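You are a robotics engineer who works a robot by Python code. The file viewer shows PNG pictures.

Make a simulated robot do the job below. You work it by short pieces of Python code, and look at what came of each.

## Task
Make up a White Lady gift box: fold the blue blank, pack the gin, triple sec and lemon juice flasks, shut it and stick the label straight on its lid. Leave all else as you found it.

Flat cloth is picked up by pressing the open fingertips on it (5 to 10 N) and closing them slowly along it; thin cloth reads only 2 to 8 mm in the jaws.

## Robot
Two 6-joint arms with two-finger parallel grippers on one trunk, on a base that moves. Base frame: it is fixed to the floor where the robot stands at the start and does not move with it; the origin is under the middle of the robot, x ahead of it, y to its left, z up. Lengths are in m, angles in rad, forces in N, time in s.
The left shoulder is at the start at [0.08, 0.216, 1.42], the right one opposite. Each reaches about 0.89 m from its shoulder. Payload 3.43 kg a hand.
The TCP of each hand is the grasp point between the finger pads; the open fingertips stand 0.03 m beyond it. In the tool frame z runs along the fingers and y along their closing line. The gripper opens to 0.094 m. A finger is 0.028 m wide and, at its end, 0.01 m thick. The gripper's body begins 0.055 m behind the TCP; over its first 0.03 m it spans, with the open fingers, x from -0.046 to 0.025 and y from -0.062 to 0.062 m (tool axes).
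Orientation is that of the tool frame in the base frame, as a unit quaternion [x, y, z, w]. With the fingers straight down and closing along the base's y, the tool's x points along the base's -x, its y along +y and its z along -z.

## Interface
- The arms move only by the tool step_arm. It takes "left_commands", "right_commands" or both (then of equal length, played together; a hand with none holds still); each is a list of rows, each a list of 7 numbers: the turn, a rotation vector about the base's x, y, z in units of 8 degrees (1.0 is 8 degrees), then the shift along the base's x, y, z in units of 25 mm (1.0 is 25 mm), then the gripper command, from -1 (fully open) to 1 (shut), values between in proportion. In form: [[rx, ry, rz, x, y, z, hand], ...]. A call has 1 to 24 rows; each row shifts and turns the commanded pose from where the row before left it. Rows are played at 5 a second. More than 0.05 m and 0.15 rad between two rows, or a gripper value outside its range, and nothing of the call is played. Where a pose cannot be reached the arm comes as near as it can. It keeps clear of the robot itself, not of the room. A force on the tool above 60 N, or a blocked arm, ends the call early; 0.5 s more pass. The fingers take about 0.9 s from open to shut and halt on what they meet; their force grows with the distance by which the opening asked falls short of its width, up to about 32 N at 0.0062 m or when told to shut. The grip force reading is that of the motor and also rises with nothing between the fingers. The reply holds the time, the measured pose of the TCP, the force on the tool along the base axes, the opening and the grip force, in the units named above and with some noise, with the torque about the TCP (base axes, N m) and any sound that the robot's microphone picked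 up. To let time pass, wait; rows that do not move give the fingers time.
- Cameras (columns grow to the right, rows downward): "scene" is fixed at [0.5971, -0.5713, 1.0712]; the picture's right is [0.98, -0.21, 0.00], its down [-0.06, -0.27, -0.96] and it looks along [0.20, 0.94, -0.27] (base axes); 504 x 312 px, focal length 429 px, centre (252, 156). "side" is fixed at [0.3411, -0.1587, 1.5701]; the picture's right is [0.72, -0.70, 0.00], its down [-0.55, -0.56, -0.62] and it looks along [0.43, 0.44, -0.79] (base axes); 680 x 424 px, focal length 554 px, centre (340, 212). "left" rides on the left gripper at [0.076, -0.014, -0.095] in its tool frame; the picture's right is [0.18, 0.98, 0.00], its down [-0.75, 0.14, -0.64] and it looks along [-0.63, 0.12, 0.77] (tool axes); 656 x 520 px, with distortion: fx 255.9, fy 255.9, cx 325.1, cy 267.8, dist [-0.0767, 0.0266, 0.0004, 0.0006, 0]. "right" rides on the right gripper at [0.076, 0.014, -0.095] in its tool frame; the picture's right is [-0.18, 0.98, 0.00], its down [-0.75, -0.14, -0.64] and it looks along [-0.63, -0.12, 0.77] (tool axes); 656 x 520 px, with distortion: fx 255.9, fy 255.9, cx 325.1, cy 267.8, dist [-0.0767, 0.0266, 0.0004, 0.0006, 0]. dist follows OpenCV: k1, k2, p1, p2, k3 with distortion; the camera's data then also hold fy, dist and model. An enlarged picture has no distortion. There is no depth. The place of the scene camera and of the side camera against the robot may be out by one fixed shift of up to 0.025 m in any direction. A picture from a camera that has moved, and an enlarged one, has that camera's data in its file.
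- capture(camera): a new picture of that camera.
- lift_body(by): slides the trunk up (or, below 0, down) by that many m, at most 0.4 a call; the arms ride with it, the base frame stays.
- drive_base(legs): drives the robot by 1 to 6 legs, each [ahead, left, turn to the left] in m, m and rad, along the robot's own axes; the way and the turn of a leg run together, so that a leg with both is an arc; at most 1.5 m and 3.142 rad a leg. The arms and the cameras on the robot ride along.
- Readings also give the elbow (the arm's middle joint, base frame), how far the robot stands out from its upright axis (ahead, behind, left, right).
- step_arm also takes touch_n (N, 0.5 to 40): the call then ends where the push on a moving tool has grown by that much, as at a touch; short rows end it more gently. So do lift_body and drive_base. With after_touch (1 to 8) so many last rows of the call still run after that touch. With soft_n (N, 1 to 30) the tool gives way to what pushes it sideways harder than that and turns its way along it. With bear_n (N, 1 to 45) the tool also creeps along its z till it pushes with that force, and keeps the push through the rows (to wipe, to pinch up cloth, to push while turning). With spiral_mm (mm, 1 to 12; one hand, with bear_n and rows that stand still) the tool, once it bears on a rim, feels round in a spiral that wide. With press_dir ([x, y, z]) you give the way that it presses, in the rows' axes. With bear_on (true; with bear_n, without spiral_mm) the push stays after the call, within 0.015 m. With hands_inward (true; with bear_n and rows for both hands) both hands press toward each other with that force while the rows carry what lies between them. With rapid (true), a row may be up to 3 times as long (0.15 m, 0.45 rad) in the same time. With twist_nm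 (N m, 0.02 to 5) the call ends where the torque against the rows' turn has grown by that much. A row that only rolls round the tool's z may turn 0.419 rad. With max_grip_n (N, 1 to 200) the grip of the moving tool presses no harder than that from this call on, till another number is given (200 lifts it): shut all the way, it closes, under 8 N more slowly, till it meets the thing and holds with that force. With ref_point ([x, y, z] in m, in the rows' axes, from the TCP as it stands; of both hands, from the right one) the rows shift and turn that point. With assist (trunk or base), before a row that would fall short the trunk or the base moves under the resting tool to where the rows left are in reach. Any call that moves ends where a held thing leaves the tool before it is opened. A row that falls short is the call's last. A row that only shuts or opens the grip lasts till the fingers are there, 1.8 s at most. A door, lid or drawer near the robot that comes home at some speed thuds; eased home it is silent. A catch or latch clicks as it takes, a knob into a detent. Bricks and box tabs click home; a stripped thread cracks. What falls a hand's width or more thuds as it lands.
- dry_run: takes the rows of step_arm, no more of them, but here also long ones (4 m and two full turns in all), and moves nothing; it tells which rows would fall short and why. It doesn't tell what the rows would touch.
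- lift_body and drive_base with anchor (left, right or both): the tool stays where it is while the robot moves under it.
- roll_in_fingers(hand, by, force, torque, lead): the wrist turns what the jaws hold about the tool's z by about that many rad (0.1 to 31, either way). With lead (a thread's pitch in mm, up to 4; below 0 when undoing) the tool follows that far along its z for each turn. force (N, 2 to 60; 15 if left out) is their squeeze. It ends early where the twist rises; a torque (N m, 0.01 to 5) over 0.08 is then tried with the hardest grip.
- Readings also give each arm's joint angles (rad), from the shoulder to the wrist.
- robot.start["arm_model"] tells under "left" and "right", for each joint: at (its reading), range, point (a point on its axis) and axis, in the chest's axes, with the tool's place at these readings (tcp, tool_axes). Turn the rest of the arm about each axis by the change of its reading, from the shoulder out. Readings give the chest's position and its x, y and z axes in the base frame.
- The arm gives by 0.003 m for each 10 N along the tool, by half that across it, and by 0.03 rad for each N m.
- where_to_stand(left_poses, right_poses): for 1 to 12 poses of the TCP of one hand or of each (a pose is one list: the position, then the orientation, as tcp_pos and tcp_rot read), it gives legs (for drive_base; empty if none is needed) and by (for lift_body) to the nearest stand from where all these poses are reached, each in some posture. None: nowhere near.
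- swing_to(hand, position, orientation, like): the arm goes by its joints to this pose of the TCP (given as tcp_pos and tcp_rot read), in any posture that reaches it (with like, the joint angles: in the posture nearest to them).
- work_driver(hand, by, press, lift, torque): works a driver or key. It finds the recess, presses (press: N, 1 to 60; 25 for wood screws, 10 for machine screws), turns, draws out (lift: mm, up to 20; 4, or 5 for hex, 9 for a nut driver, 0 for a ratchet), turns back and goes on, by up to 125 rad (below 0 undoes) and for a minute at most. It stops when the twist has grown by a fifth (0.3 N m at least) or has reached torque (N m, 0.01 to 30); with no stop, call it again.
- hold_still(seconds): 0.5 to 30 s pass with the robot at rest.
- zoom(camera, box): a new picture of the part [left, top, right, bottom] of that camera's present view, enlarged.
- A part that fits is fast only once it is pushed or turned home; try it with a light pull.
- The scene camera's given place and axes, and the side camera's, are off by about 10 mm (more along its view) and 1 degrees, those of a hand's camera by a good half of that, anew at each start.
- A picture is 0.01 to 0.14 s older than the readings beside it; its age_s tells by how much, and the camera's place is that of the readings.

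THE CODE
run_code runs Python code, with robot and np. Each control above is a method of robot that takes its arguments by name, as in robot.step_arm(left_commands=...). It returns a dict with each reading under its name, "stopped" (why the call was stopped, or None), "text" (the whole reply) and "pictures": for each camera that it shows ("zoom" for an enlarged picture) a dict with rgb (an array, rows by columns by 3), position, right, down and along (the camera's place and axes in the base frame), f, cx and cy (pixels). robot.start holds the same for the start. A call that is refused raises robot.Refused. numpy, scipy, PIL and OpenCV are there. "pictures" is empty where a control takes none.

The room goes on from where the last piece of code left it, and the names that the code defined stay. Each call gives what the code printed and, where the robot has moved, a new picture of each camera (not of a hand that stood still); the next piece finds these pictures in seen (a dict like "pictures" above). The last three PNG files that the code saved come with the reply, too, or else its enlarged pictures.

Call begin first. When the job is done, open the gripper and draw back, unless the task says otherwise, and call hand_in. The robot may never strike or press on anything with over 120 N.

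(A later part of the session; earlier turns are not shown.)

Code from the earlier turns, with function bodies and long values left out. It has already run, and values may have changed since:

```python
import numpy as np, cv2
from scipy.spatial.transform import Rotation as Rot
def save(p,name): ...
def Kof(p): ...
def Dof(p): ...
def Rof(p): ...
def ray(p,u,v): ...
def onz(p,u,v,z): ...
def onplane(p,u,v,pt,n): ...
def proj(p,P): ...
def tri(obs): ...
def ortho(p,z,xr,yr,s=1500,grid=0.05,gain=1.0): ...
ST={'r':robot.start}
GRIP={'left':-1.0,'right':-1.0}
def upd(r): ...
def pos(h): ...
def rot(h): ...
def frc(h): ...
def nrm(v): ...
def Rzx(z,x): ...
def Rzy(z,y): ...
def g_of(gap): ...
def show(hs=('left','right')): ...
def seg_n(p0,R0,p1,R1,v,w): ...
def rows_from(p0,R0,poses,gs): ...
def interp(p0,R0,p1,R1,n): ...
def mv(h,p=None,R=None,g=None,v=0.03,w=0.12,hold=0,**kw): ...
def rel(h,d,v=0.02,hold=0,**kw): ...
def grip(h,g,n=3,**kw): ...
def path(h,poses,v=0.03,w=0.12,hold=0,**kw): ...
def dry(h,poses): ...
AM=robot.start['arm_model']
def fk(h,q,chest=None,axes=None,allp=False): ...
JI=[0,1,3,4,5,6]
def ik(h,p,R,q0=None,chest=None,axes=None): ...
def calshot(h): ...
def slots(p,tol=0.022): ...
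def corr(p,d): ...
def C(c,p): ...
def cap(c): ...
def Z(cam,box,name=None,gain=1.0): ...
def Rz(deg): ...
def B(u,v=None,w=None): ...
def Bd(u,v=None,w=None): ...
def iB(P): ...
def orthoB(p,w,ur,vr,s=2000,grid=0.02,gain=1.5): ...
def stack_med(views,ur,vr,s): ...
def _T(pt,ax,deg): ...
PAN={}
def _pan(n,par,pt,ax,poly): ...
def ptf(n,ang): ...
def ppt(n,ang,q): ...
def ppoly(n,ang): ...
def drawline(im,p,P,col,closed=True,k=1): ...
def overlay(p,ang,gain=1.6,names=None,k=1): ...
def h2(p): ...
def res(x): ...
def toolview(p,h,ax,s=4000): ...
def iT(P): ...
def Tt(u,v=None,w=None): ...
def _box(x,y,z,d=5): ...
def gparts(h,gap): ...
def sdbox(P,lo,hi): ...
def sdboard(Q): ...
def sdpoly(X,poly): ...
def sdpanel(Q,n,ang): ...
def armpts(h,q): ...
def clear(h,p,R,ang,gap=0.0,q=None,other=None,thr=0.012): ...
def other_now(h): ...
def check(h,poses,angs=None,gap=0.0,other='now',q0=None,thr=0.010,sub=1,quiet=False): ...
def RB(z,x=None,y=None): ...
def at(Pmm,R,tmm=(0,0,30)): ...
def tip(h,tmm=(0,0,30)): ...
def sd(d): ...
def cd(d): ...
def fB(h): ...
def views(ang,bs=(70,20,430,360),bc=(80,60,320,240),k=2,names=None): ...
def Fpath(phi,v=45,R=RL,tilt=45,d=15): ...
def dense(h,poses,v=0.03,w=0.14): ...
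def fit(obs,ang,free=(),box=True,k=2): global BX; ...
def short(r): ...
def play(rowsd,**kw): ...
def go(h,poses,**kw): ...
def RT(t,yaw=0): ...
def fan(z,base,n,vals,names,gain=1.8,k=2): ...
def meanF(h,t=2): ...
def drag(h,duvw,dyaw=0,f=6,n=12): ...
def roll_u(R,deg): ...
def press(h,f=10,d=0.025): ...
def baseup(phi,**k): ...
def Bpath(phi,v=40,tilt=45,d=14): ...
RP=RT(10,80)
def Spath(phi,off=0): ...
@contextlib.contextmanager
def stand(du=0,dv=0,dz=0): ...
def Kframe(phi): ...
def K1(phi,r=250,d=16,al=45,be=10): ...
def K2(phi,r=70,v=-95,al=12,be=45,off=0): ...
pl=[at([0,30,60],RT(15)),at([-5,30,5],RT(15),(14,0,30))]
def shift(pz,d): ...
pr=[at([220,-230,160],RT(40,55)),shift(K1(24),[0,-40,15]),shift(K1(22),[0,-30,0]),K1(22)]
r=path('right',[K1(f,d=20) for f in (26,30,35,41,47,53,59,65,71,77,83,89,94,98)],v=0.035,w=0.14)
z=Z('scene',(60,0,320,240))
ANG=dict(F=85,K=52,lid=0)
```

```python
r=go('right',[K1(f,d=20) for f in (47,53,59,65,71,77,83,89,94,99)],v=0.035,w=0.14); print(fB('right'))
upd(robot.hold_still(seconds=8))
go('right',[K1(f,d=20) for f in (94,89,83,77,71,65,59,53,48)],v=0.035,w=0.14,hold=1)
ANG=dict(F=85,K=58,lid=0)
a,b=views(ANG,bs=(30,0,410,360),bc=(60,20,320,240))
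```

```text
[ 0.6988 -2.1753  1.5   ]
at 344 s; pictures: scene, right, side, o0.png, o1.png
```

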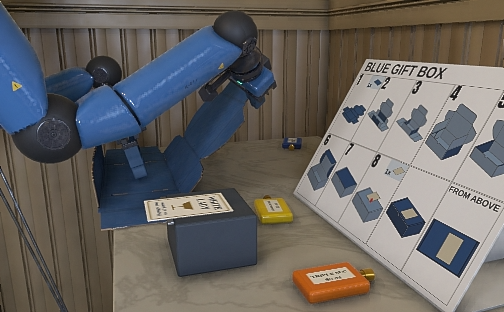

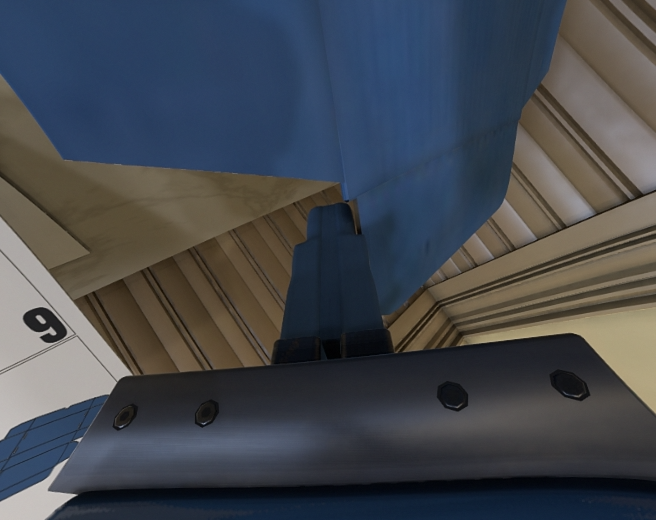

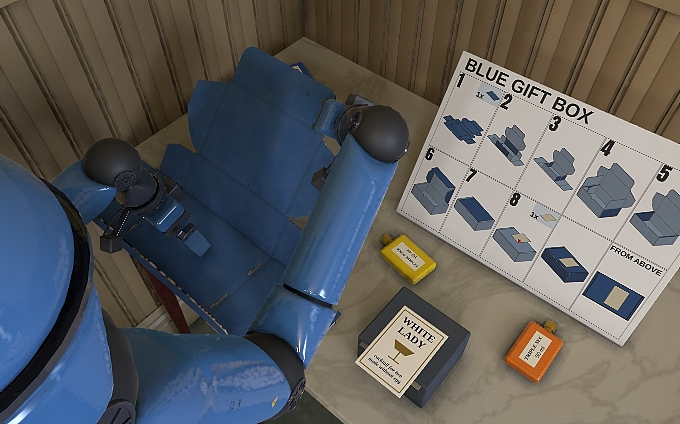

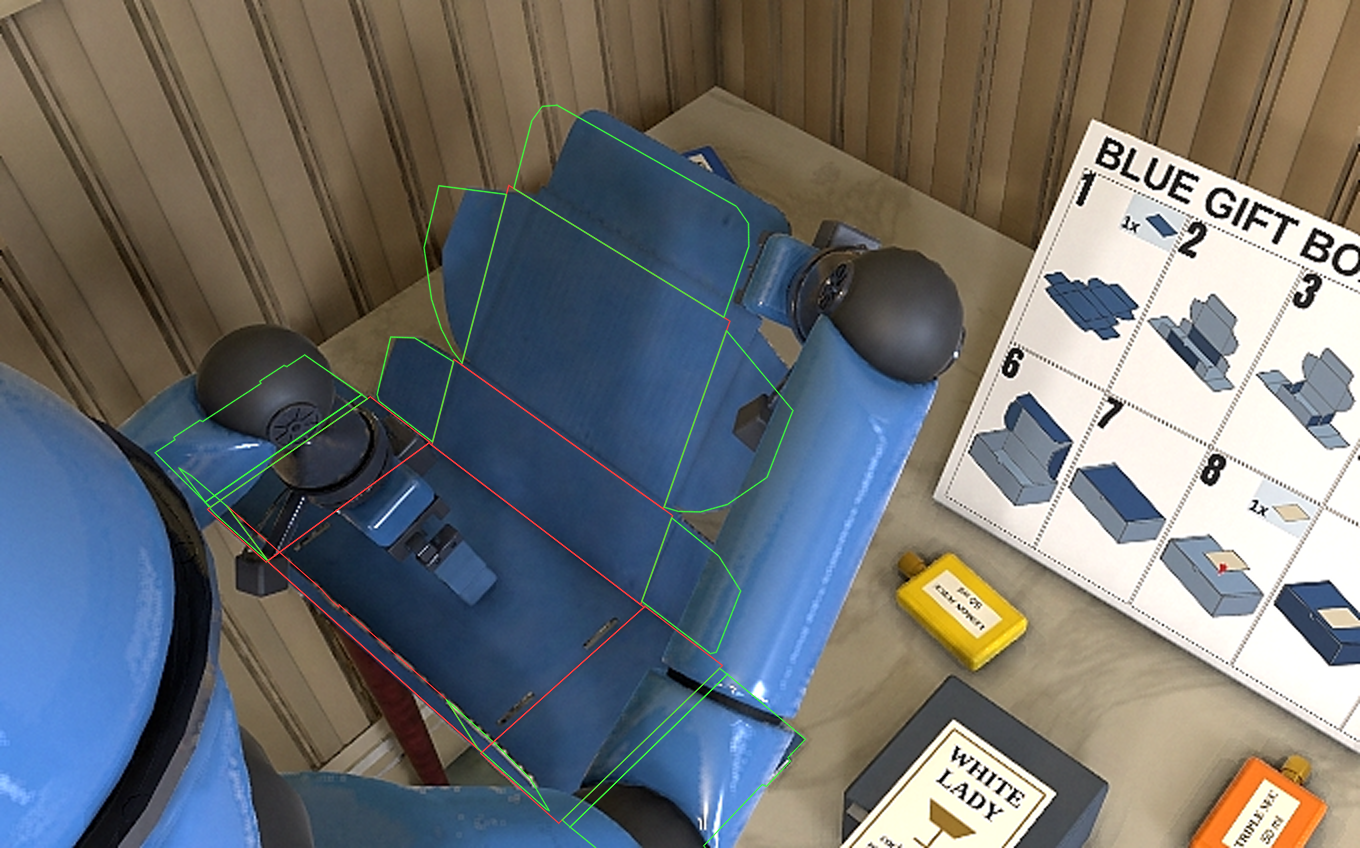

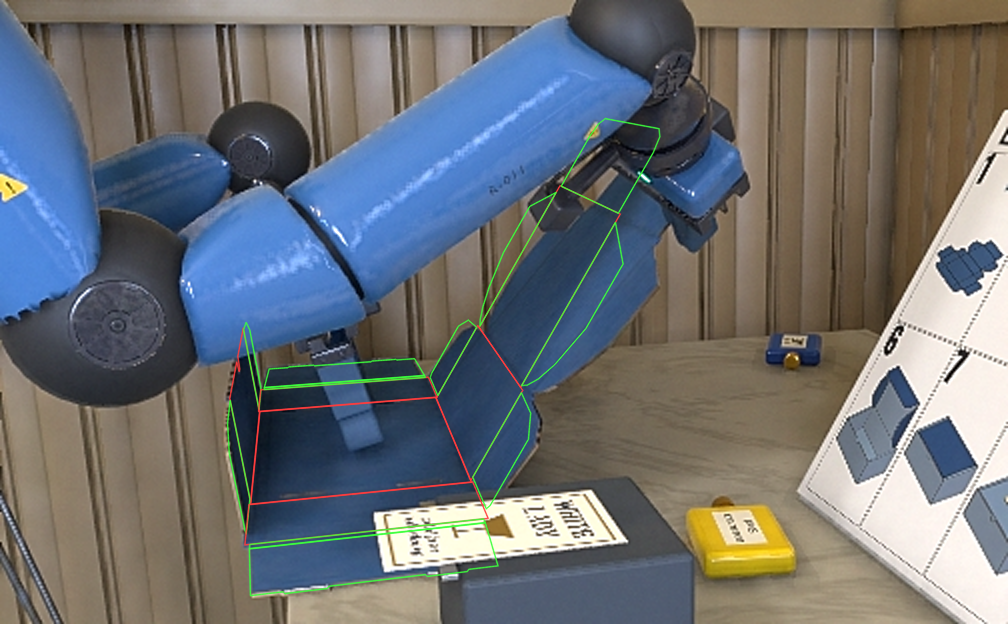

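```python
go('right',[K1(42,d=20),K1(36,d=20),shift(K1(36),[0,-50,10])],v=0.02,hold=4)
ANG=dict(F=85,K=52,lid=-3)
a,b=views(ANG,bs=(30,0,410,360),bc=(60,20,320,240))
```

```text
at 347 s; pictures: scene, right, side, o0.png, o1.png
```

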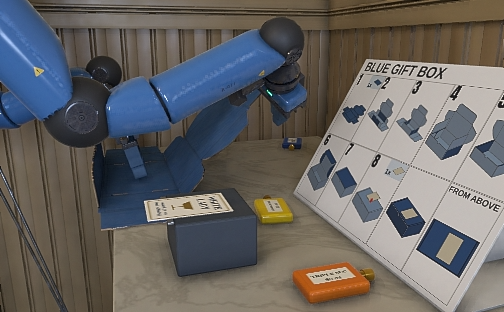

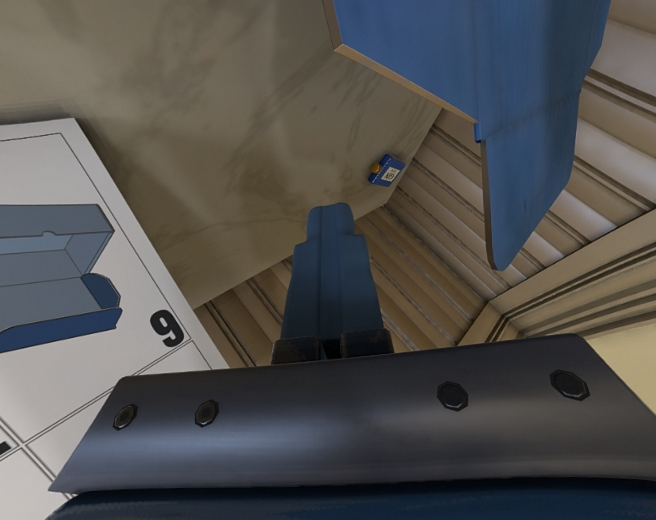

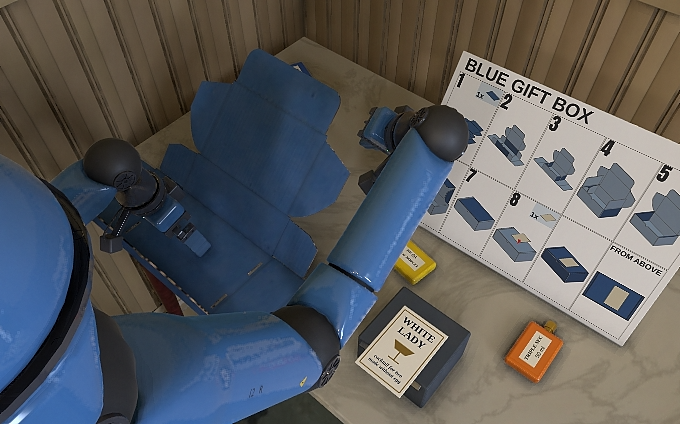

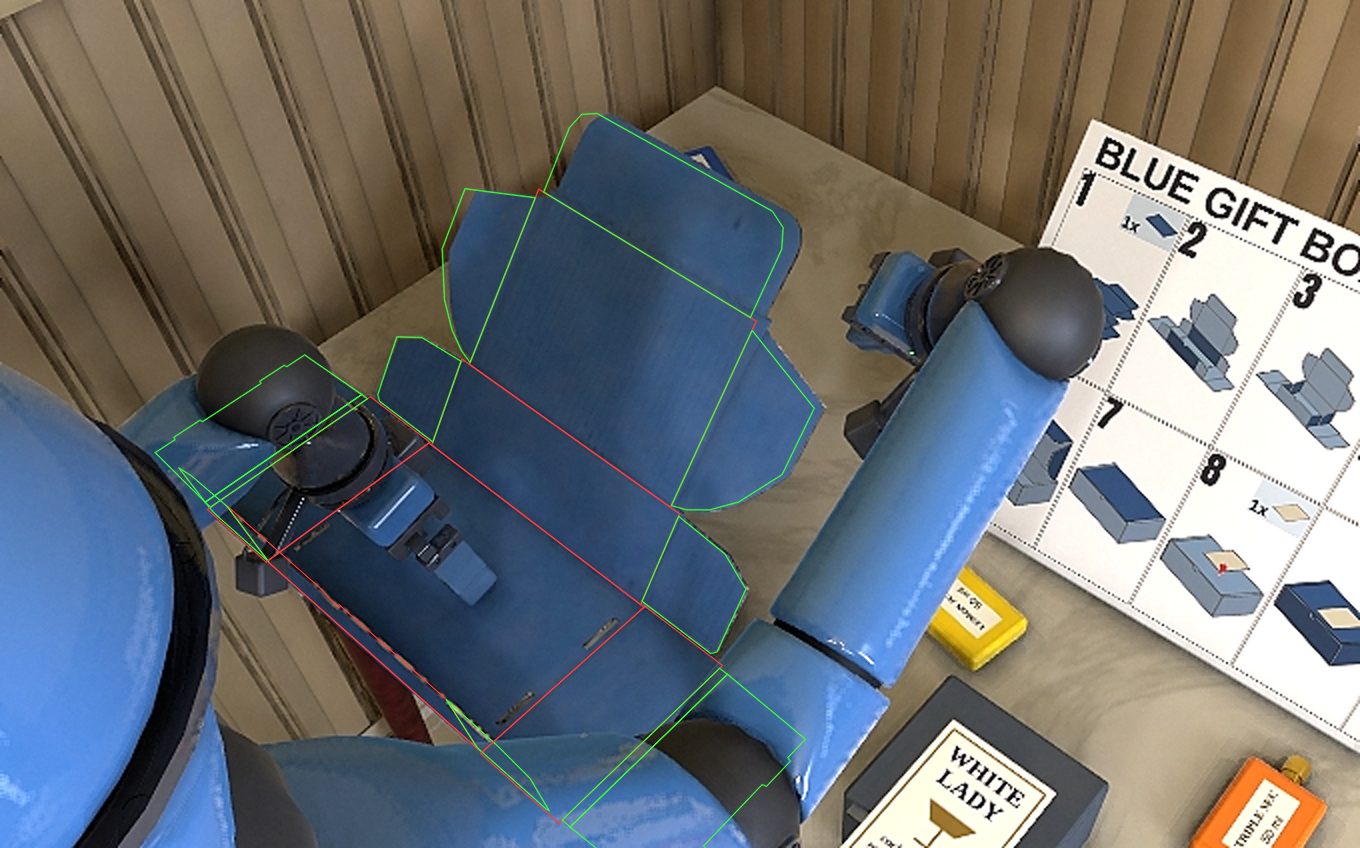

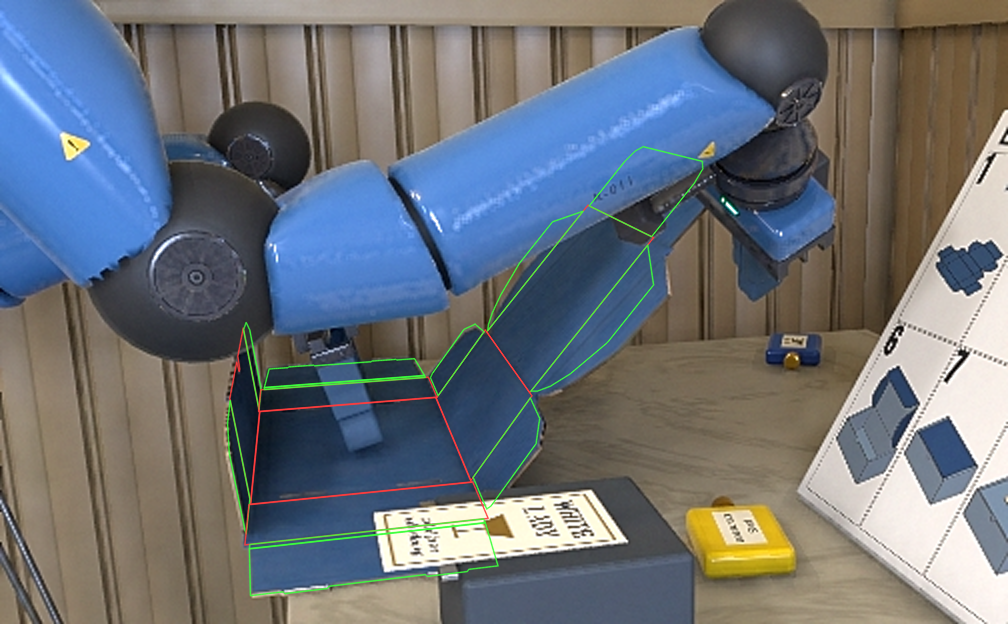

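```python
ANG=dict(F=85,K=50,lid=-5)
def back(pz,d): return (pz[0]-pz[1].apply([0,0,d/1000]),pz[1])
k2=lambda f,off=0: K2(f,r=72,v=-100,al=13,be=36,off=off)
pr=[shift(K1(36),[-20,-120,10]),shift(back(k2(50,5),110),[-10,-10,20]),back(k2(50,5),70),back(k2(50,5),35),k2(50,5)]
check('right',pr,ANG,thr=0.02)
fs=(55,60,70,80,90,100,110,116)
r=dry('right',pr+[k2(f) for f in fs])
for f in (110,114,118):
    for l in (0,-10,-20): print(f,l,clear('left',pos('left'),rot('left'),dict(F=85,K=f,lid=l),0.094,ST['r']['left_joint angles'],thr=0.005))
```

```text
0 B [ 261. -241.  158.] err 0.000 [ 0.03  0.42  1.6   0.79 -1.65 -0.16] {}
   way 1 err 0.005 [ 0.02  0.72  0.    0.79  1.02 -2.01  0.32]
1 B [ 204. -218.  101.] err 0.001 [ 0.02  0.94  0.22  1.   -1.98  0.23] {'fing:wR': 13}
   way 2 err 0.005 [-0.05  0.89  0.    0.22  1.02 -1.89  0.23]
2 B [ 193. -176.   69.] err 0.005 [-0.05  0.89  0.22  1.02 -1.89  0.23] {'fing:wR': 17, 'body:lemon': 17}
3 B [ 174. -149.   59.] err 0.000 [-0.1   0.92  0.12  1.04 -1.83  0.18] {'fing:lid': 16, 'fing:eKR': 16, 'fing:wR': 11, 'body:lemon': 14, 'body:wR': 12}
   way 4 err 0.003 [-0.16  0.93  0.    0.03  1.06 -1.76  0.14]
4 B [ 155. -121.   49.] err 0.003 [-0.16  0.93  0.03  1.06 -1.76  0.14] {'fing:K': 5, 'fing:lid': 5, 'fing:eKR': 8, 'fing:wR': 7, 'body:table': 19, 'body:lemon': 15, 'body:wR': 6}
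right hand would fall short: row 2, 3 (row 2: joint 5 at its end (1 is at the shoulder); short by 0.021 m and 0.349 rad; another posture of the arm reaches the last pose; with assist the robot looks for a place from which the rows are in reach)
110 0 {'fing:table': 2, 'fing:base': -1, 'wrist:tuck': -1, 'arm:lid': 2, 'arm:tuck': -11}
110 -10 {'fing:table': 2, 'fing:base': -1}
110 -20 {'fing:table': 2, 'fing:base': -1}
114 0 {'fing:table': 2, 'fing:base': -1, 'body:lid': -1, 'wrist:lid': -1, 'wrist:tuck': 0, 'arm:lid': -9, 'arm:tuck': -29}
114 -10 {'fing:table': 2, 'fing:base': -1, 'arm:tuck': 3}
114 -20 {'fing:table': 2, 'fing:base': -1}
118 0 {'fing:table': 2, 'fing:base': -1, 'body:lid': -1, 'wrist:lid': -1, 'wrist:tuck': 0, 'arm:lid': -15, 'arm:tuck': -48}
118 -10 {'fing:table': 2, 'fing:base': -1, 'body:lid': -1, 'wrist:tuck': -1, 'arm:lid': -2, 'arm:tuck': -15}
118 -20 {'fing:table': 2, 'fing:base': -1}
at 347 s; pictures: scene, side
```

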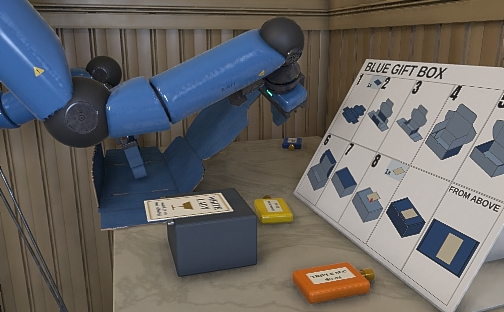

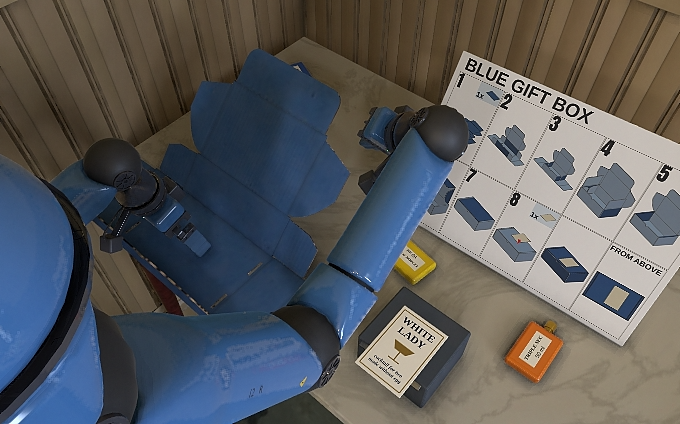

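```python
def margin(h,q):
    m=AM[h]['range']; return min(min(q[i]-m[i][0],m[i][1]-q[i]) for i in JI)
for du,dz in ((0,0),(0.03,0)):
  with stand(du,0,dz):
    for al in (4,9):
        for be in (22,30):
            for r_ in (85,100):
                out=[]
                for d in (100,50,0):
                    p_,R_=back(K2(48,r=r_,v=-100,al=al,be=be,off=5),d); q,e=ik('right',p_,R_,[-0.1,0.6,0,1.1,1,-1.6,0.2])
                    c=clear('right',p_,R_,ANG,0,q,None,0.015)
                    out.append((round(e,3),round(margin('right',q),2),{k:v for k,v in c.items() if not k.startswith('fing')}))
                print(du,al,be,r_,out)
```

```text
0 4 22 85 [(0.0, np.float64(0.09), {}), (0.0, np.float64(0.17), {'body:lemon': 11, 'arm:disp': 7, 'arm:label': 15}), (0.0, np.float64(0.26), {'body:lemon': 11, 'body:eKR': 14, 'body:wR': -1, 'arm:disp': -3, 'arm:label': 6})]
0 4 22 100 [(0.0, np.float64(0.09), {}), (0.0, np.float64(0.17), {}), (0.0, np.float64(0.25), {'body:wR': -1, 'arm:disp': 9})]
0 4 30 85 [(0.0, np.float64(0.05), {}), (0.0, np.float64(0.12), {'body:wR': 15}), (0.0, np.float64(0.2), {'body:wR': -1})]
0 4 30 100 [(0.0, np.float64(0.04), {}), (0.0, np.float64(0.11), {}), (0.0, np.float64(0.19), {'body:wR': -1})]
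0 9 22 85 [(0.0, np.float64(0.09), {'body:lemon': 8}), (0.0, np.float64(0.14), {'body:lemon': 1, 'arm:disp': 7}), (0.0, np.float64(0.22), {'body:table': 14, 'body:lemon': 0, 'body:wR': 6, 'arm:disp': -2, 'arm:label': 9, 'arm:lemon': 13})]
0 9 22 100 [(0.0, np.float64(0.1), {}), (0.0, np.float64(0.14), {'body:lemon': 11}), (0.0, np.float64(0.21), {'body:lemon': 11, 'body:wR': 5, 'arm:disp': 8})]
0 9 30 85 [(0.0, np.float64(0.11), {}), (0.0, np.float64(0.11), {'body:lemon': 15}), (0.0, np.float64(0.17), {'body:lemon': 15, 'body:wR': 5})]
0 9 30 100 [(0.002, np.float64(0.11), {}), (0.0, np.float64(0.11), {}), (0.0, np.float64(0.16), {'body:wR': 4})]
0.03 4 22 85 [(0.0, np.float64(0.06), {'arm:disp': 15}), (0.0, np.float64(0.15), {'body:lemon': 11, 'arm:disp': 2, 'arm:label': 7}), (0.0, np.float64(0.25), {'body:lemon': 11, 'body:eKR': 14, 'body:wR': -1, 'arm:disp': -7, 'arm:label': 1})]
0.03 4 22 100 [(0.0, np.float64(0.06), {}), (0.0, np.float64(0.15), {'arm:disp': 12}), (0.0, np.float64(0.24), {'body:wR': -1, 'arm:disp': 5, 'arm:label': 10})]
0.03 4 30 85 [(0.0, np.float64(0.01), {}), (0.0, np.float64(0.09), {'body:wR': 15}), (0.0, np.float64(0.18), {'body:wR': -1})]
0.03 4 30 100 [(0.0, np.float64(0.0), {}), (0.0, np.float64(0.08), {}), (0.0, np.float64(0.17), {'body:wR': -1})]
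0.03 9 22 85 [(0.0, np.float64(0.04), {'body:lemon': 8, 'arm:disp': 15}), (0.0, np.float64(0.11), {'body:lemon': 1, 'arm:disp': -3, 'arm:label': 7}), (0.0, np.float64(0.2), {'body:table': 14, 'body:lemon': 0, 'body:wR': 6, 'arm:disp': -9, 'arm:label': -1, 'arm:lemon': 13})]
0.03 9 22 100 [(0.0, np.float64(0.03), {}), (0.0, np.float64(0.11), {'body:lemon': 11, 'arm:disp': 10}), (0.0, np.float64(0.19), {'body:lemon': 11, 'body:wR': 5, 'arm:disp': 1, 'arm:label': 9})]
0.03 9 30 85 [(0.001, np.float64(0.0), {}), (0.0, np.float64(0.06), {'body:lemon': 15}), (0.0, np.float64(0.14), {'body:lemon': 15, 'body:wR': 5})]
0.03 9 30 100 [(0.002, np.float64(0.0), {}), (0.0, np.float64(0.06), {}), (0.0, np.float64(0.13), {'body:wR': 4})]
at 347 s; pictures: none, as the robot has not moved
```

```python
def k2(f,off=0):
    s=np.clip((f-50)/25,0,1)
    return K2(f,r=100-28*s,v=-98,al=6+7*s,be=32+4*s,off=off)
pr=[shift(K1(36),[-30,-120,10]),shift(back(k2(48,5),100),[-10,-10,25]),back(k2(48,5),85),back(k2(48,5),40),k2(48,5)]
fs=(52,56,62,68,75,82,90,100,110,116)
check('right',pr+[k2(f) for f in fs],[ANG]*5+[dict(F=85,K=f,lid=0 if f<110 else -12) for f in fs],thr=0.022)
r=dry('right',pr+[k2(f) for f in fs])
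if 'every row' in r['text']:
    go('right',pr[:3],v=0.02,w=0.1,hold=1); go('right',pr[3:],v=0.01,hold=1); print(fB('right'))
```

```text
0 B [ 251. -241.  158.] err 0.000 [ 0.03  0.39  1.64  0.79 -1.66 -0.15] {}
   way 1 err 0.009 [ 0.03  0.67  0.    0.84  1.18 -2.01  0.6 ]
1 B [ 206. -216.  126.] err 0.009 [ 0.03  0.67  0.84  1.18 -2.01  0.6 ] {'fing:wR': 8}
2 B [ 209. -194.   96.] err 0.000 [-0.    0.73  0.64  1.12 -1.95  0.48] {'fing:wR': 13}
3 B [ 190. -156.   82.] err 0.000 [-0.07  0.65  0.74  1.15 -1.9   0.53] {'fing:lid': 19, 'fing:wR': 9, 'body:wR': 8}
4 B [ 173. -122.   69.] err 0.000 [-0.14  0.6   0.79  1.17 -1.84  0.55] {'fing:K': 16, 'fing:lid': 6, 'fing:wR': 8, 'body:wR': 0}
5 B [ 162. -122.   76.] err 0.000 [-0.14  0.53  0.95  1.17 -1.85  0.58] {'fing:K': 12, 'fing:lid': 0, 'fing:eKR': 20, 'fing:wR': 1, 'body:wR': -1}
6 B [ 155. -121.   78.] err 0.000 [-0.15  0.5   1.04  1.16 -1.86  0.56] {'fing:K': 7, 'fing:lid': 0, 'fing:eKR': 16, 'fing:wR': 1, 'body:wR': 0}
7 B [ 144. -121.   80.] err 0.000 [-0.16  0.45  1.14  1.13 -1.87  0.53] {'fing:K': 1, 'fing:lid': 0, 'fing:eKR': 11, 'fing:wR': 1, 'body:wR': 3}
8 B [ 133. -120.   80.] err 0.000 [-0.17  0.4   1.24  1.11 -1.87  0.48] {'fing:K': 0, 'fing:lid': 0, 'fing:eKR': 6, 'fing:wR': 2, 'body:wR': 5}
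9 B [ 122. -119.   78.] err 0.000 [-0.18  0.36  1.34  1.07 -1.86  0.43] {'fing:K': 0, 'fing:lid': 0, 'fing:eKR': 4, 'fing:wR': 3, 'body:wR': 8, 'cam:wR': 19}
10 B [ 112. -119.   83.] err 0.000 [-0.19  0.29  1.47  1.03 -1.83  0.39] {'fing:K': 0, 'fing:lid': 0, 'fing:eKR': 4, 'fing:wR': 3, 'body:wR': 8, 'cam:wR': 19}
11 B [ 100. -119.   87.] err 0.000 [-0.2   0.22  1.61  0.99 -1.79  0.33] {'fing:K': 0, 'fing:lid': 0, 'fing:eKR': 4, 'fing:wR': 3, 'body:wR': 8, 'cam:wR': 19}
12 B [  85. -119.   90.] err 0.000 [-0.22  0.12  1.76  0.94 -1.72  0.24] {'fing:K': 0, 'fing:lid': 0, 'fing:eKR': 4, 'fing:wR': 3, 'body:wR': 8, 'cam:wR': 19}
13 B [  69. -119.   90.] err 0.000 [-0.24  0.03  1.89  0.88 -1.63  0.13] {'fing:K': 0, 'fing:lid': -1, 'fing:eKR': 4, 'fing:wR': 2, 'body:wR': -1, 'wrist:wR': 18}
14 B [  60. -119.   89.] err 0.000 [-0.25 -0.03  1.95  0.85 -1.56  0.05] {'fing:K': 0, 'fing:lid': -1, 'fing:eKR': 4, 'fing:wR': 2, 'body:wR': -1, 'wrist:wR': 18}
right hand would fall short: row 2 (row 2: joint 5 at its end (1 is at the shoulder); short by 0.009 m and 0.192 rad; another posture of the arm reaches the last pose; with assist the robot looks for a place from which the rows are in reach)
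at 347 s; pictures: scene, side
```

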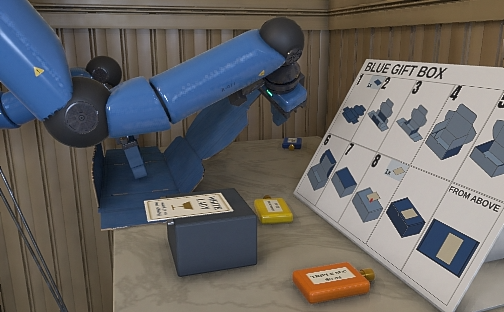

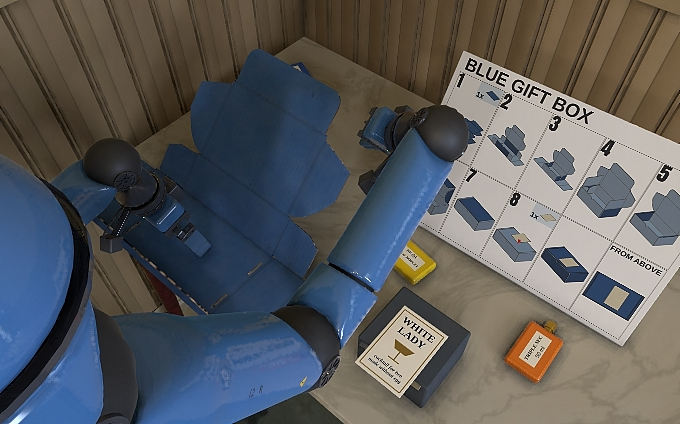

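```python
def k2(f,off=0):
    s=np.clip((f-50)/25,0,1); s2=np.clip((f-90)/20,0,1)
    return K2(f,r=100-28*s,v=-98,al=6+7*s+9*s2,be=32+4*s,off=off)
def slerp(Ra,Rb,t): return Rot.from_rotvec((Rb*Ra.inv()).as_rotvec()*t)*Ra
Re=k2(48)[1]
pr=[shift(K1(36),[-30,-120,10]),(B(0.222,-0.218,0.108),slerp(K1(36)[1],Re,0.7)),back(k2(48,5),85),back(k2(48,5),40),k2(48,5)]
check('right',pr+[k2(116)],[ANG]*5+[dict(F=85,K=116,lid=-14)],thr=0.022)
r=dry('right',pr+[k2(f) for f in fs])
if 'every row' in r['text']:
    go('right',pr[:3],v=0.02,w=0.1,hold=1); go('right',pr[3:],v=0.01,hold=1); print(fB('right'))
```

```text
0 B [ 251. -241.  158.] err 0.000 [ 0.03  0.39  1.64  0.79 -1.66 -0.15] {}
1 B [ 222. -218.  108.] err 0.000 [ 0.03  0.61  1.04  1.01 -1.93  0.34] {'fing:wR': 22}
2 B [ 209. -194.   96.] err 0.000 [-0.    0.73  0.64  1.12 -1.95  0.48] {'fing:wR': 13}
3 B [ 190. -156.   82.] err 0.000 [-0.07  0.65  0.74  1.15 -1.9   0.53] {'fing:lid': 19, 'fing:wR': 9, 'body:wR': 8}
4 B [ 173. -122.   69.] err 0.000 [-0.14  0.6   0.79  1.17 -1.84  0.55] {'fing:K': 16, 'fing:lid': 6, 'fing:wR': 8, 'body:wR': 0}
5 B [  64. -116.   89.] err 0.000 [-0.26  0.07  1.86  0.86 -1.72  0.07] {'fing:K': 0, 'fing:lid': -1, 'fing:eKR': 7, 'fing:wR': 4, 'body:wR': 1}
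every row is in reach
[-0.1953  1.1233 -0.2   ]
at 353 s; pictures: scene, right, side
```

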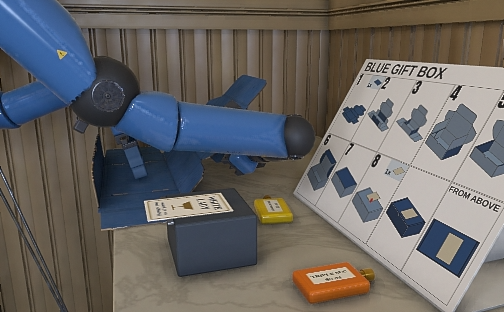

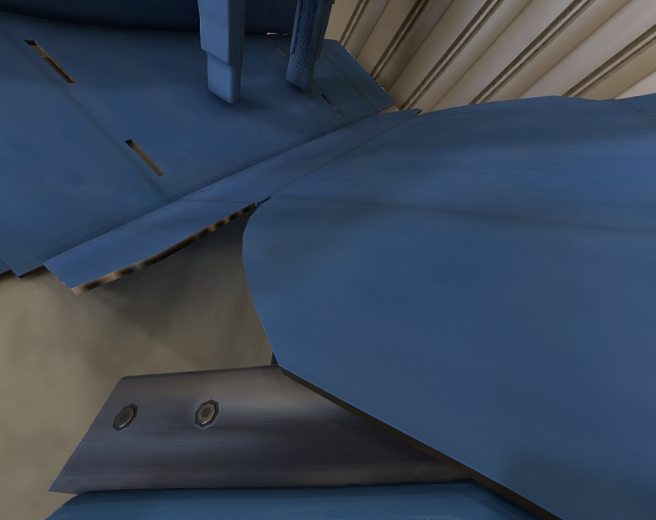

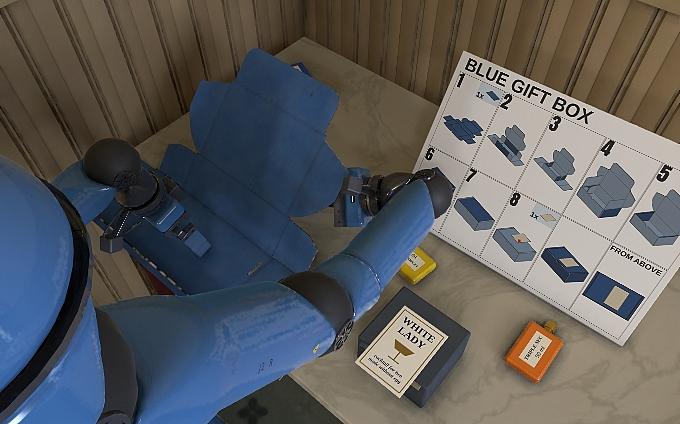

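```python
for fs_ in ((52,56,62,68,75),(82,90,100),(108,116)):
    go('right',[k2(f) for f in fs_],v=0.008,w=0.08,hold=1); print(fs_[-1],fB('right').round(1),fB('left').round(1))
z=Z('scene',(60,0,320,240)); save(overlay(z,dict(F=85,K=116,lid=-14),k=2),'o2.png')
upd(robot.hold_still(seconds=14))
go('right',[k2(f) for f in (108,100,90,82,75,68)],v=0.008,w=0.08,hold=3)
ANG=dict(F=85,K=85,lid=-3)
a,b=views(ANG,bs=(30,0,410,360),bc=(60,0,320,240))
```

```text
75 [ 1.  -0.2 -0.8] [-0.2  2.1 22. ]
100 [ 2.3 -0.1  0.2] [-1.   1.4 21.9]
116 [3.5 0.3 2.4] [-1.4  1.1 21.5]
at 376 s; pictures: scene, right, side, o2.png, o0.png, o1.png
```

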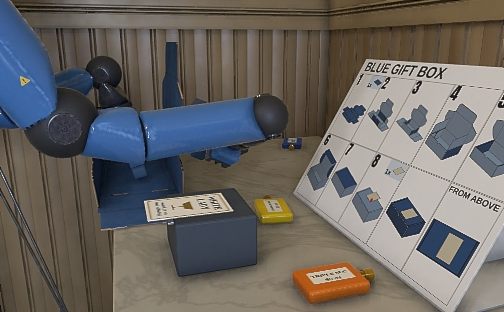

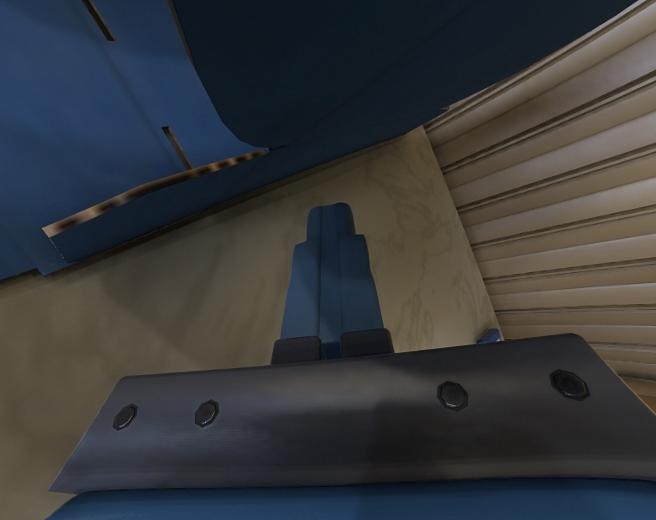

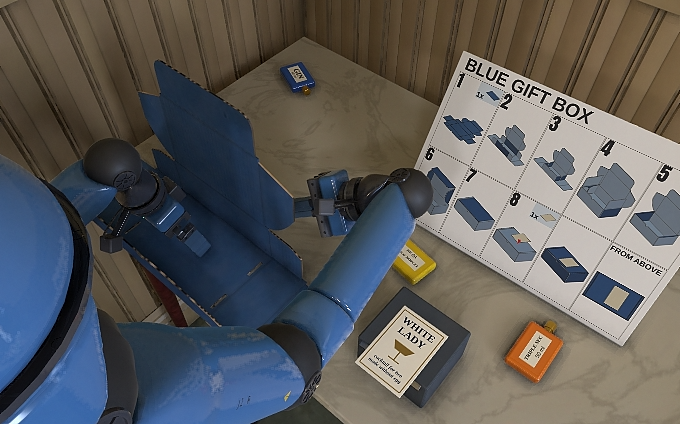

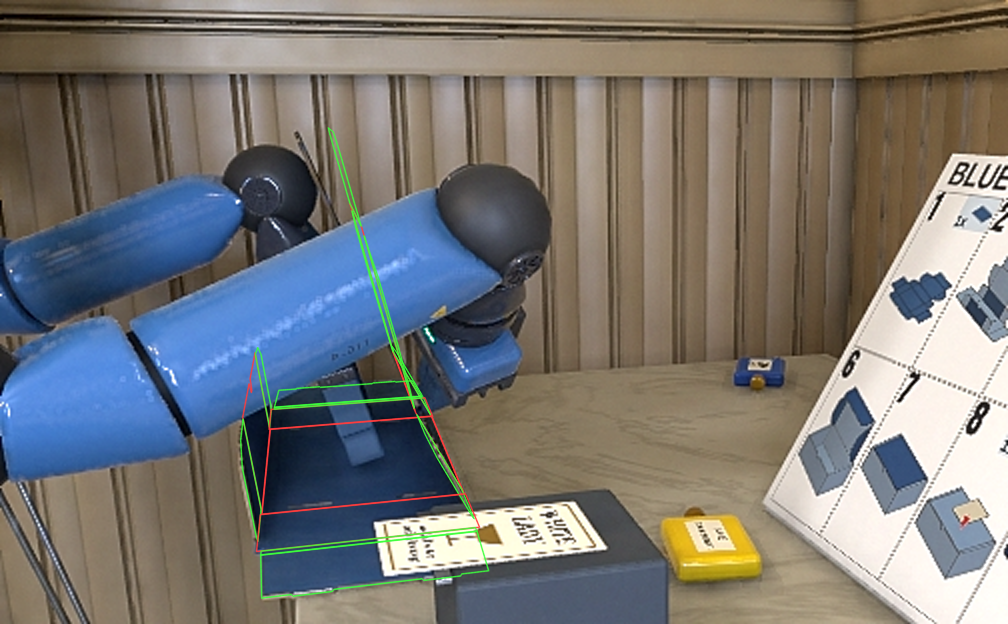

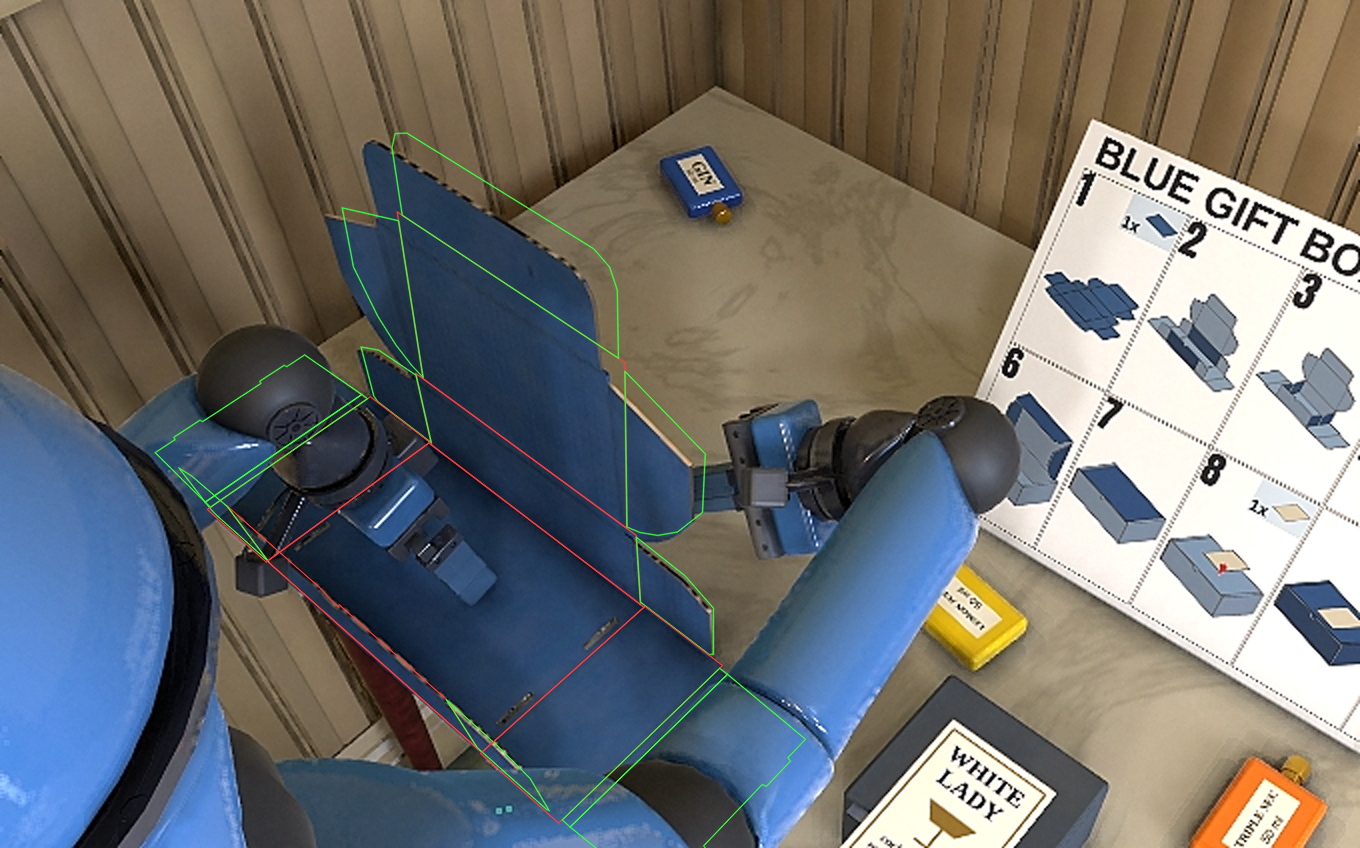

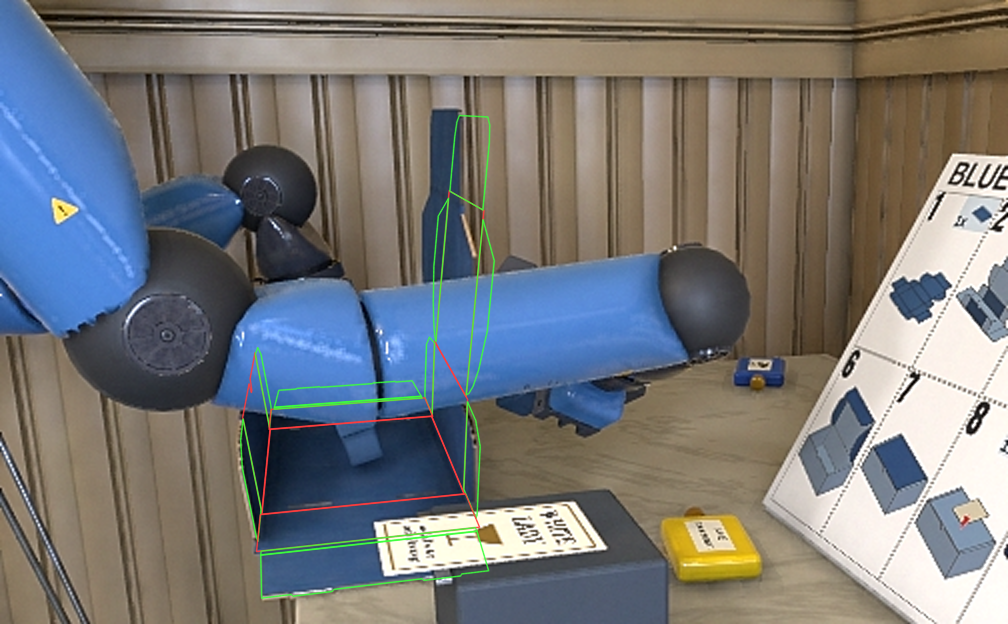

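```python
lib7=r'''
def shift(pz,d): return (pz[0]+Bd(np.array(d,float)/1000),pz[1])
def back(pz,d): return (pz[0]-pz[1].apply([0,0,d/1000]),pz[1])
def slerp(Ra,Rb,t): return Rot.from_rotvec((Rb*Ra.inv()).as_rotvec()*t)*Ra
def touchpose(h,R,n,ang,uv,side=-1,off=0,gap=0.0,tool=(0,0,30)):
    """fingertip centre over panel point uv (mm), moved along the normal till the fingers just touch the outer (-1) or inner (+1) face"""
    M=ptf(n,ang); N=M[:3,2]*side; c=M[:3,:3]@np.array([uv[0],uv[1],-3 if side<0 else 0])/1000+M[:3,3]
    G=gparts(h,gap)['fing']; p=B(c)-R.apply(np.array(tool,float)/1000)
    L=(iB(R.apply(G)+p)-M[:3,3])@M[:3,:3]
    ins=sdpoly(L[:,:2],PAN[n][3][:,:2])<0.001
    d=((L[ins,2]+0.003).max() if side<0 else (-L[ins,2]).max())
    return (p+Bd(N)*(d+off/1000),R)
def AA(base,**k):
    a=dict(base); a.update(k); return a
def lean(tu,tv,x=(-1,0,0)):
    """fingers point down, and ahead by tu, to the left by tv (deg)"""
    return RB([np.tan(np.radians(tu)),np.tan(np.radians(tv)),-1],x)
def dryall(h,poses):
    ok=True
    if len(poses)>24: poses=[poses[i] for i in np.unique(np.linspace(0,len(poses)-1,24).astype(int))]
    return 'every row' in dry(h,poses)['text']
'''
open('lib7.py','w').write(lib7); exec(lib7)
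ANG=dict(F=85,K=87,lid=1)
RE=lean(0,45)
def eK(psi,off=0): return touchpose('right',RE,'eKR',AA(ANG,eKR=psi),(110,-172),off=off)
def eF(psi,off=0): return touchpose('right',RE,'eFR',AA(ANG,eFR=psi),(-110,-172),off=off)
ent=[back(k2(68),60),shift(back(eK(0,14),45),[10,0,0]),eK(0,8)]
ps_=(0,15,30,45,60,75,90,102,114)
q=check('right',ent+[eK(p) for p in ps_],[ANG]*3+[AA(ANG,eKR=p) for p in ps_],thr=0.015)
dryall('right',ent+[eK(p) for p in ps_])
check('right',[eF(0,10)]+[eF(p) for p in ps_],[AA(ANG,eKR=85)]+[AA(ANG,eFR=p,eKR=85) for p in ps_],q0=q,thr=0.015);
```

```text
0 B [ 157. -168.  107.] err 0.000 [-0.07  0.46  1.23  1.12 -1.98  0.48] {}
1 B [ 121. -225.   84.] err 0.000 [ 0.01  0.14  1.79  0.82 -1.84  0.25] {}
2 B [ 105. -193.   53.] err 0.000 [-0.07  0.08  1.76  0.8  -1.73  0.24] {'fing:eKR': 8}
3 B [  97. -193.   53.] err 0.000 [-0.07  0.06  1.79  0.8  -1.73  0.24] {'fing:eKR': 0}
4 B [  83. -196.   54.] err 0.000 [-0.07  0.02  1.84  0.8  -1.74  0.24] {'fing:eKR': 0}
5 B [  68. -196.   55.] err 0.000 [-0.07 -0.02  1.88  0.8  -1.74  0.25] {'fing:eKR': 0}
6 B [  54. -190.   55.] err 0.000 [-0.09 -0.05  1.93  0.8  -1.73  0.27] {'fing:eKR': 0}
7 B [  41. -181.   56.] err 0.000 [-0.12 -0.09  1.96  0.79 -1.71  0.29] {'fing:eKR': 0}
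8 B [  31. -167.   57.] err 0.000 [-0.17 -0.11  1.99  0.78 -1.68  0.33] {'fing:eKR': 0}
9 B [  25. -150.   57.] err 0.000 [-0.23 -0.11  1.99  0.77 -1.64  0.37] {'fing:eKR': 0}
10 B [  24. -141.   57.] err 0.000 [-0.26 -0.11  1.99  0.76 -1.62  0.39] {'fing:eKR': 0}
11 B [  24. -132.   57.] err 0.000 [-0.29 -0.11  1.99  0.75 -1.61  0.41] {'fing:eKR': 0, 'body:wR': 13}
every row is in reach
0 B [-110. -193.   51.] err 0.000 [-0.15 -0.53  2.29  0.78 -1.61  0.23] {'fing:eFR': 10}
1 B [-100. -193.   52.] err 0.000 [-0.14 -0.5   2.27  0.78 -1.63  0.23] {'fing:eFR': 0}
2 B [ -84. -196.   54.] err 0.000 [-0.11 -0.45  2.25  0.78 -1.66  0.23] {'fing:eFR': 0}
3 B [ -70. -196.   55.] err 0.000 [-0.11 -0.41  2.23  0.79 -1.68  0.24] {'fing:eFR': 0}
4 B [ -55. -190.   56.] err 0.000 [-0.13 -0.36  2.2   0.78 -1.68  0.27] {'fing:eFR': 0}
5 B [ -42. -181.   57.] err 0.000 [-0.16 -0.32  2.17  0.78 -1.67  0.3 ] {'fing:eFR': 0}
6 B [ -32. -167.   58.] err 0.000 [-0.21 -0.28  2.15  0.77 -1.64  0.35] {'fing:eFR': 0}
7 B [ -27. -150.   59.] err 0.000 [-0.27 -0.26  2.13  0.75 -1.61  0.39] {'fing:eFR': 0}
8 B [ -25. -141.   59.] err 0.000 [-0.3  -0.24  2.12  0.75 -1.59  0.41] {'fing:eFR': 0}
9 B [ -25. -132.   59.] err 0.000 [-0.34 -0.24  2.11  0.74 -1.57  0.44] {'fing:eFR': 0}
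at 376 s; pictures: scene, side
```

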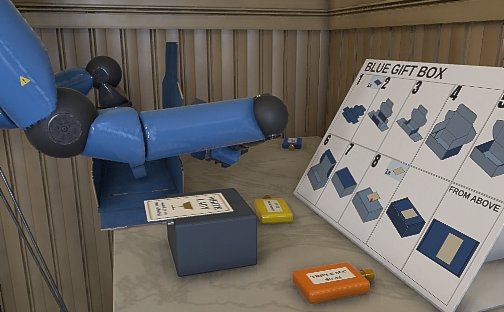

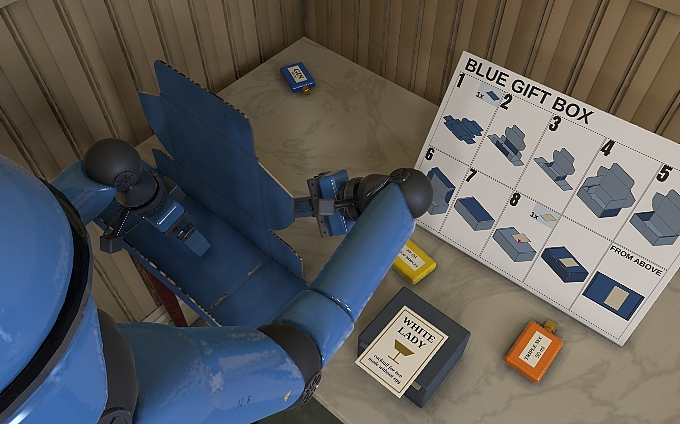

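```python
go('right',ent,v=0.015,hold=1)
go('right',[eK(p) for p in ps_],v=0.006,hold=1); print(fB('right'))
z=Z('right',(100,60,560,330)); save(overlay(z,AA(ANG,eKR=114),k=2,names=['eKR','K','base']),'o2.png')
upd(robot.hold_still(seconds=12))
go('right',[eK(p) for p in (102,90,75,65)],v=0.006,hold=3)
z=Z('right',(100,60,560,330)); save(overlay(z,AA(ANG,eKR=86),k=2,names=['eKR','K','base']),'o1.png')
z=Z('side',(150,160,370,360)); save(overlay(z,AA(ANG,eKR=86),k=2),'o0.png')
```

```text
[ 0.6462 -1.6681  0.    ]
at 400 s; pictures: scene, right, side, o2.png, o1.png, o0.png
```

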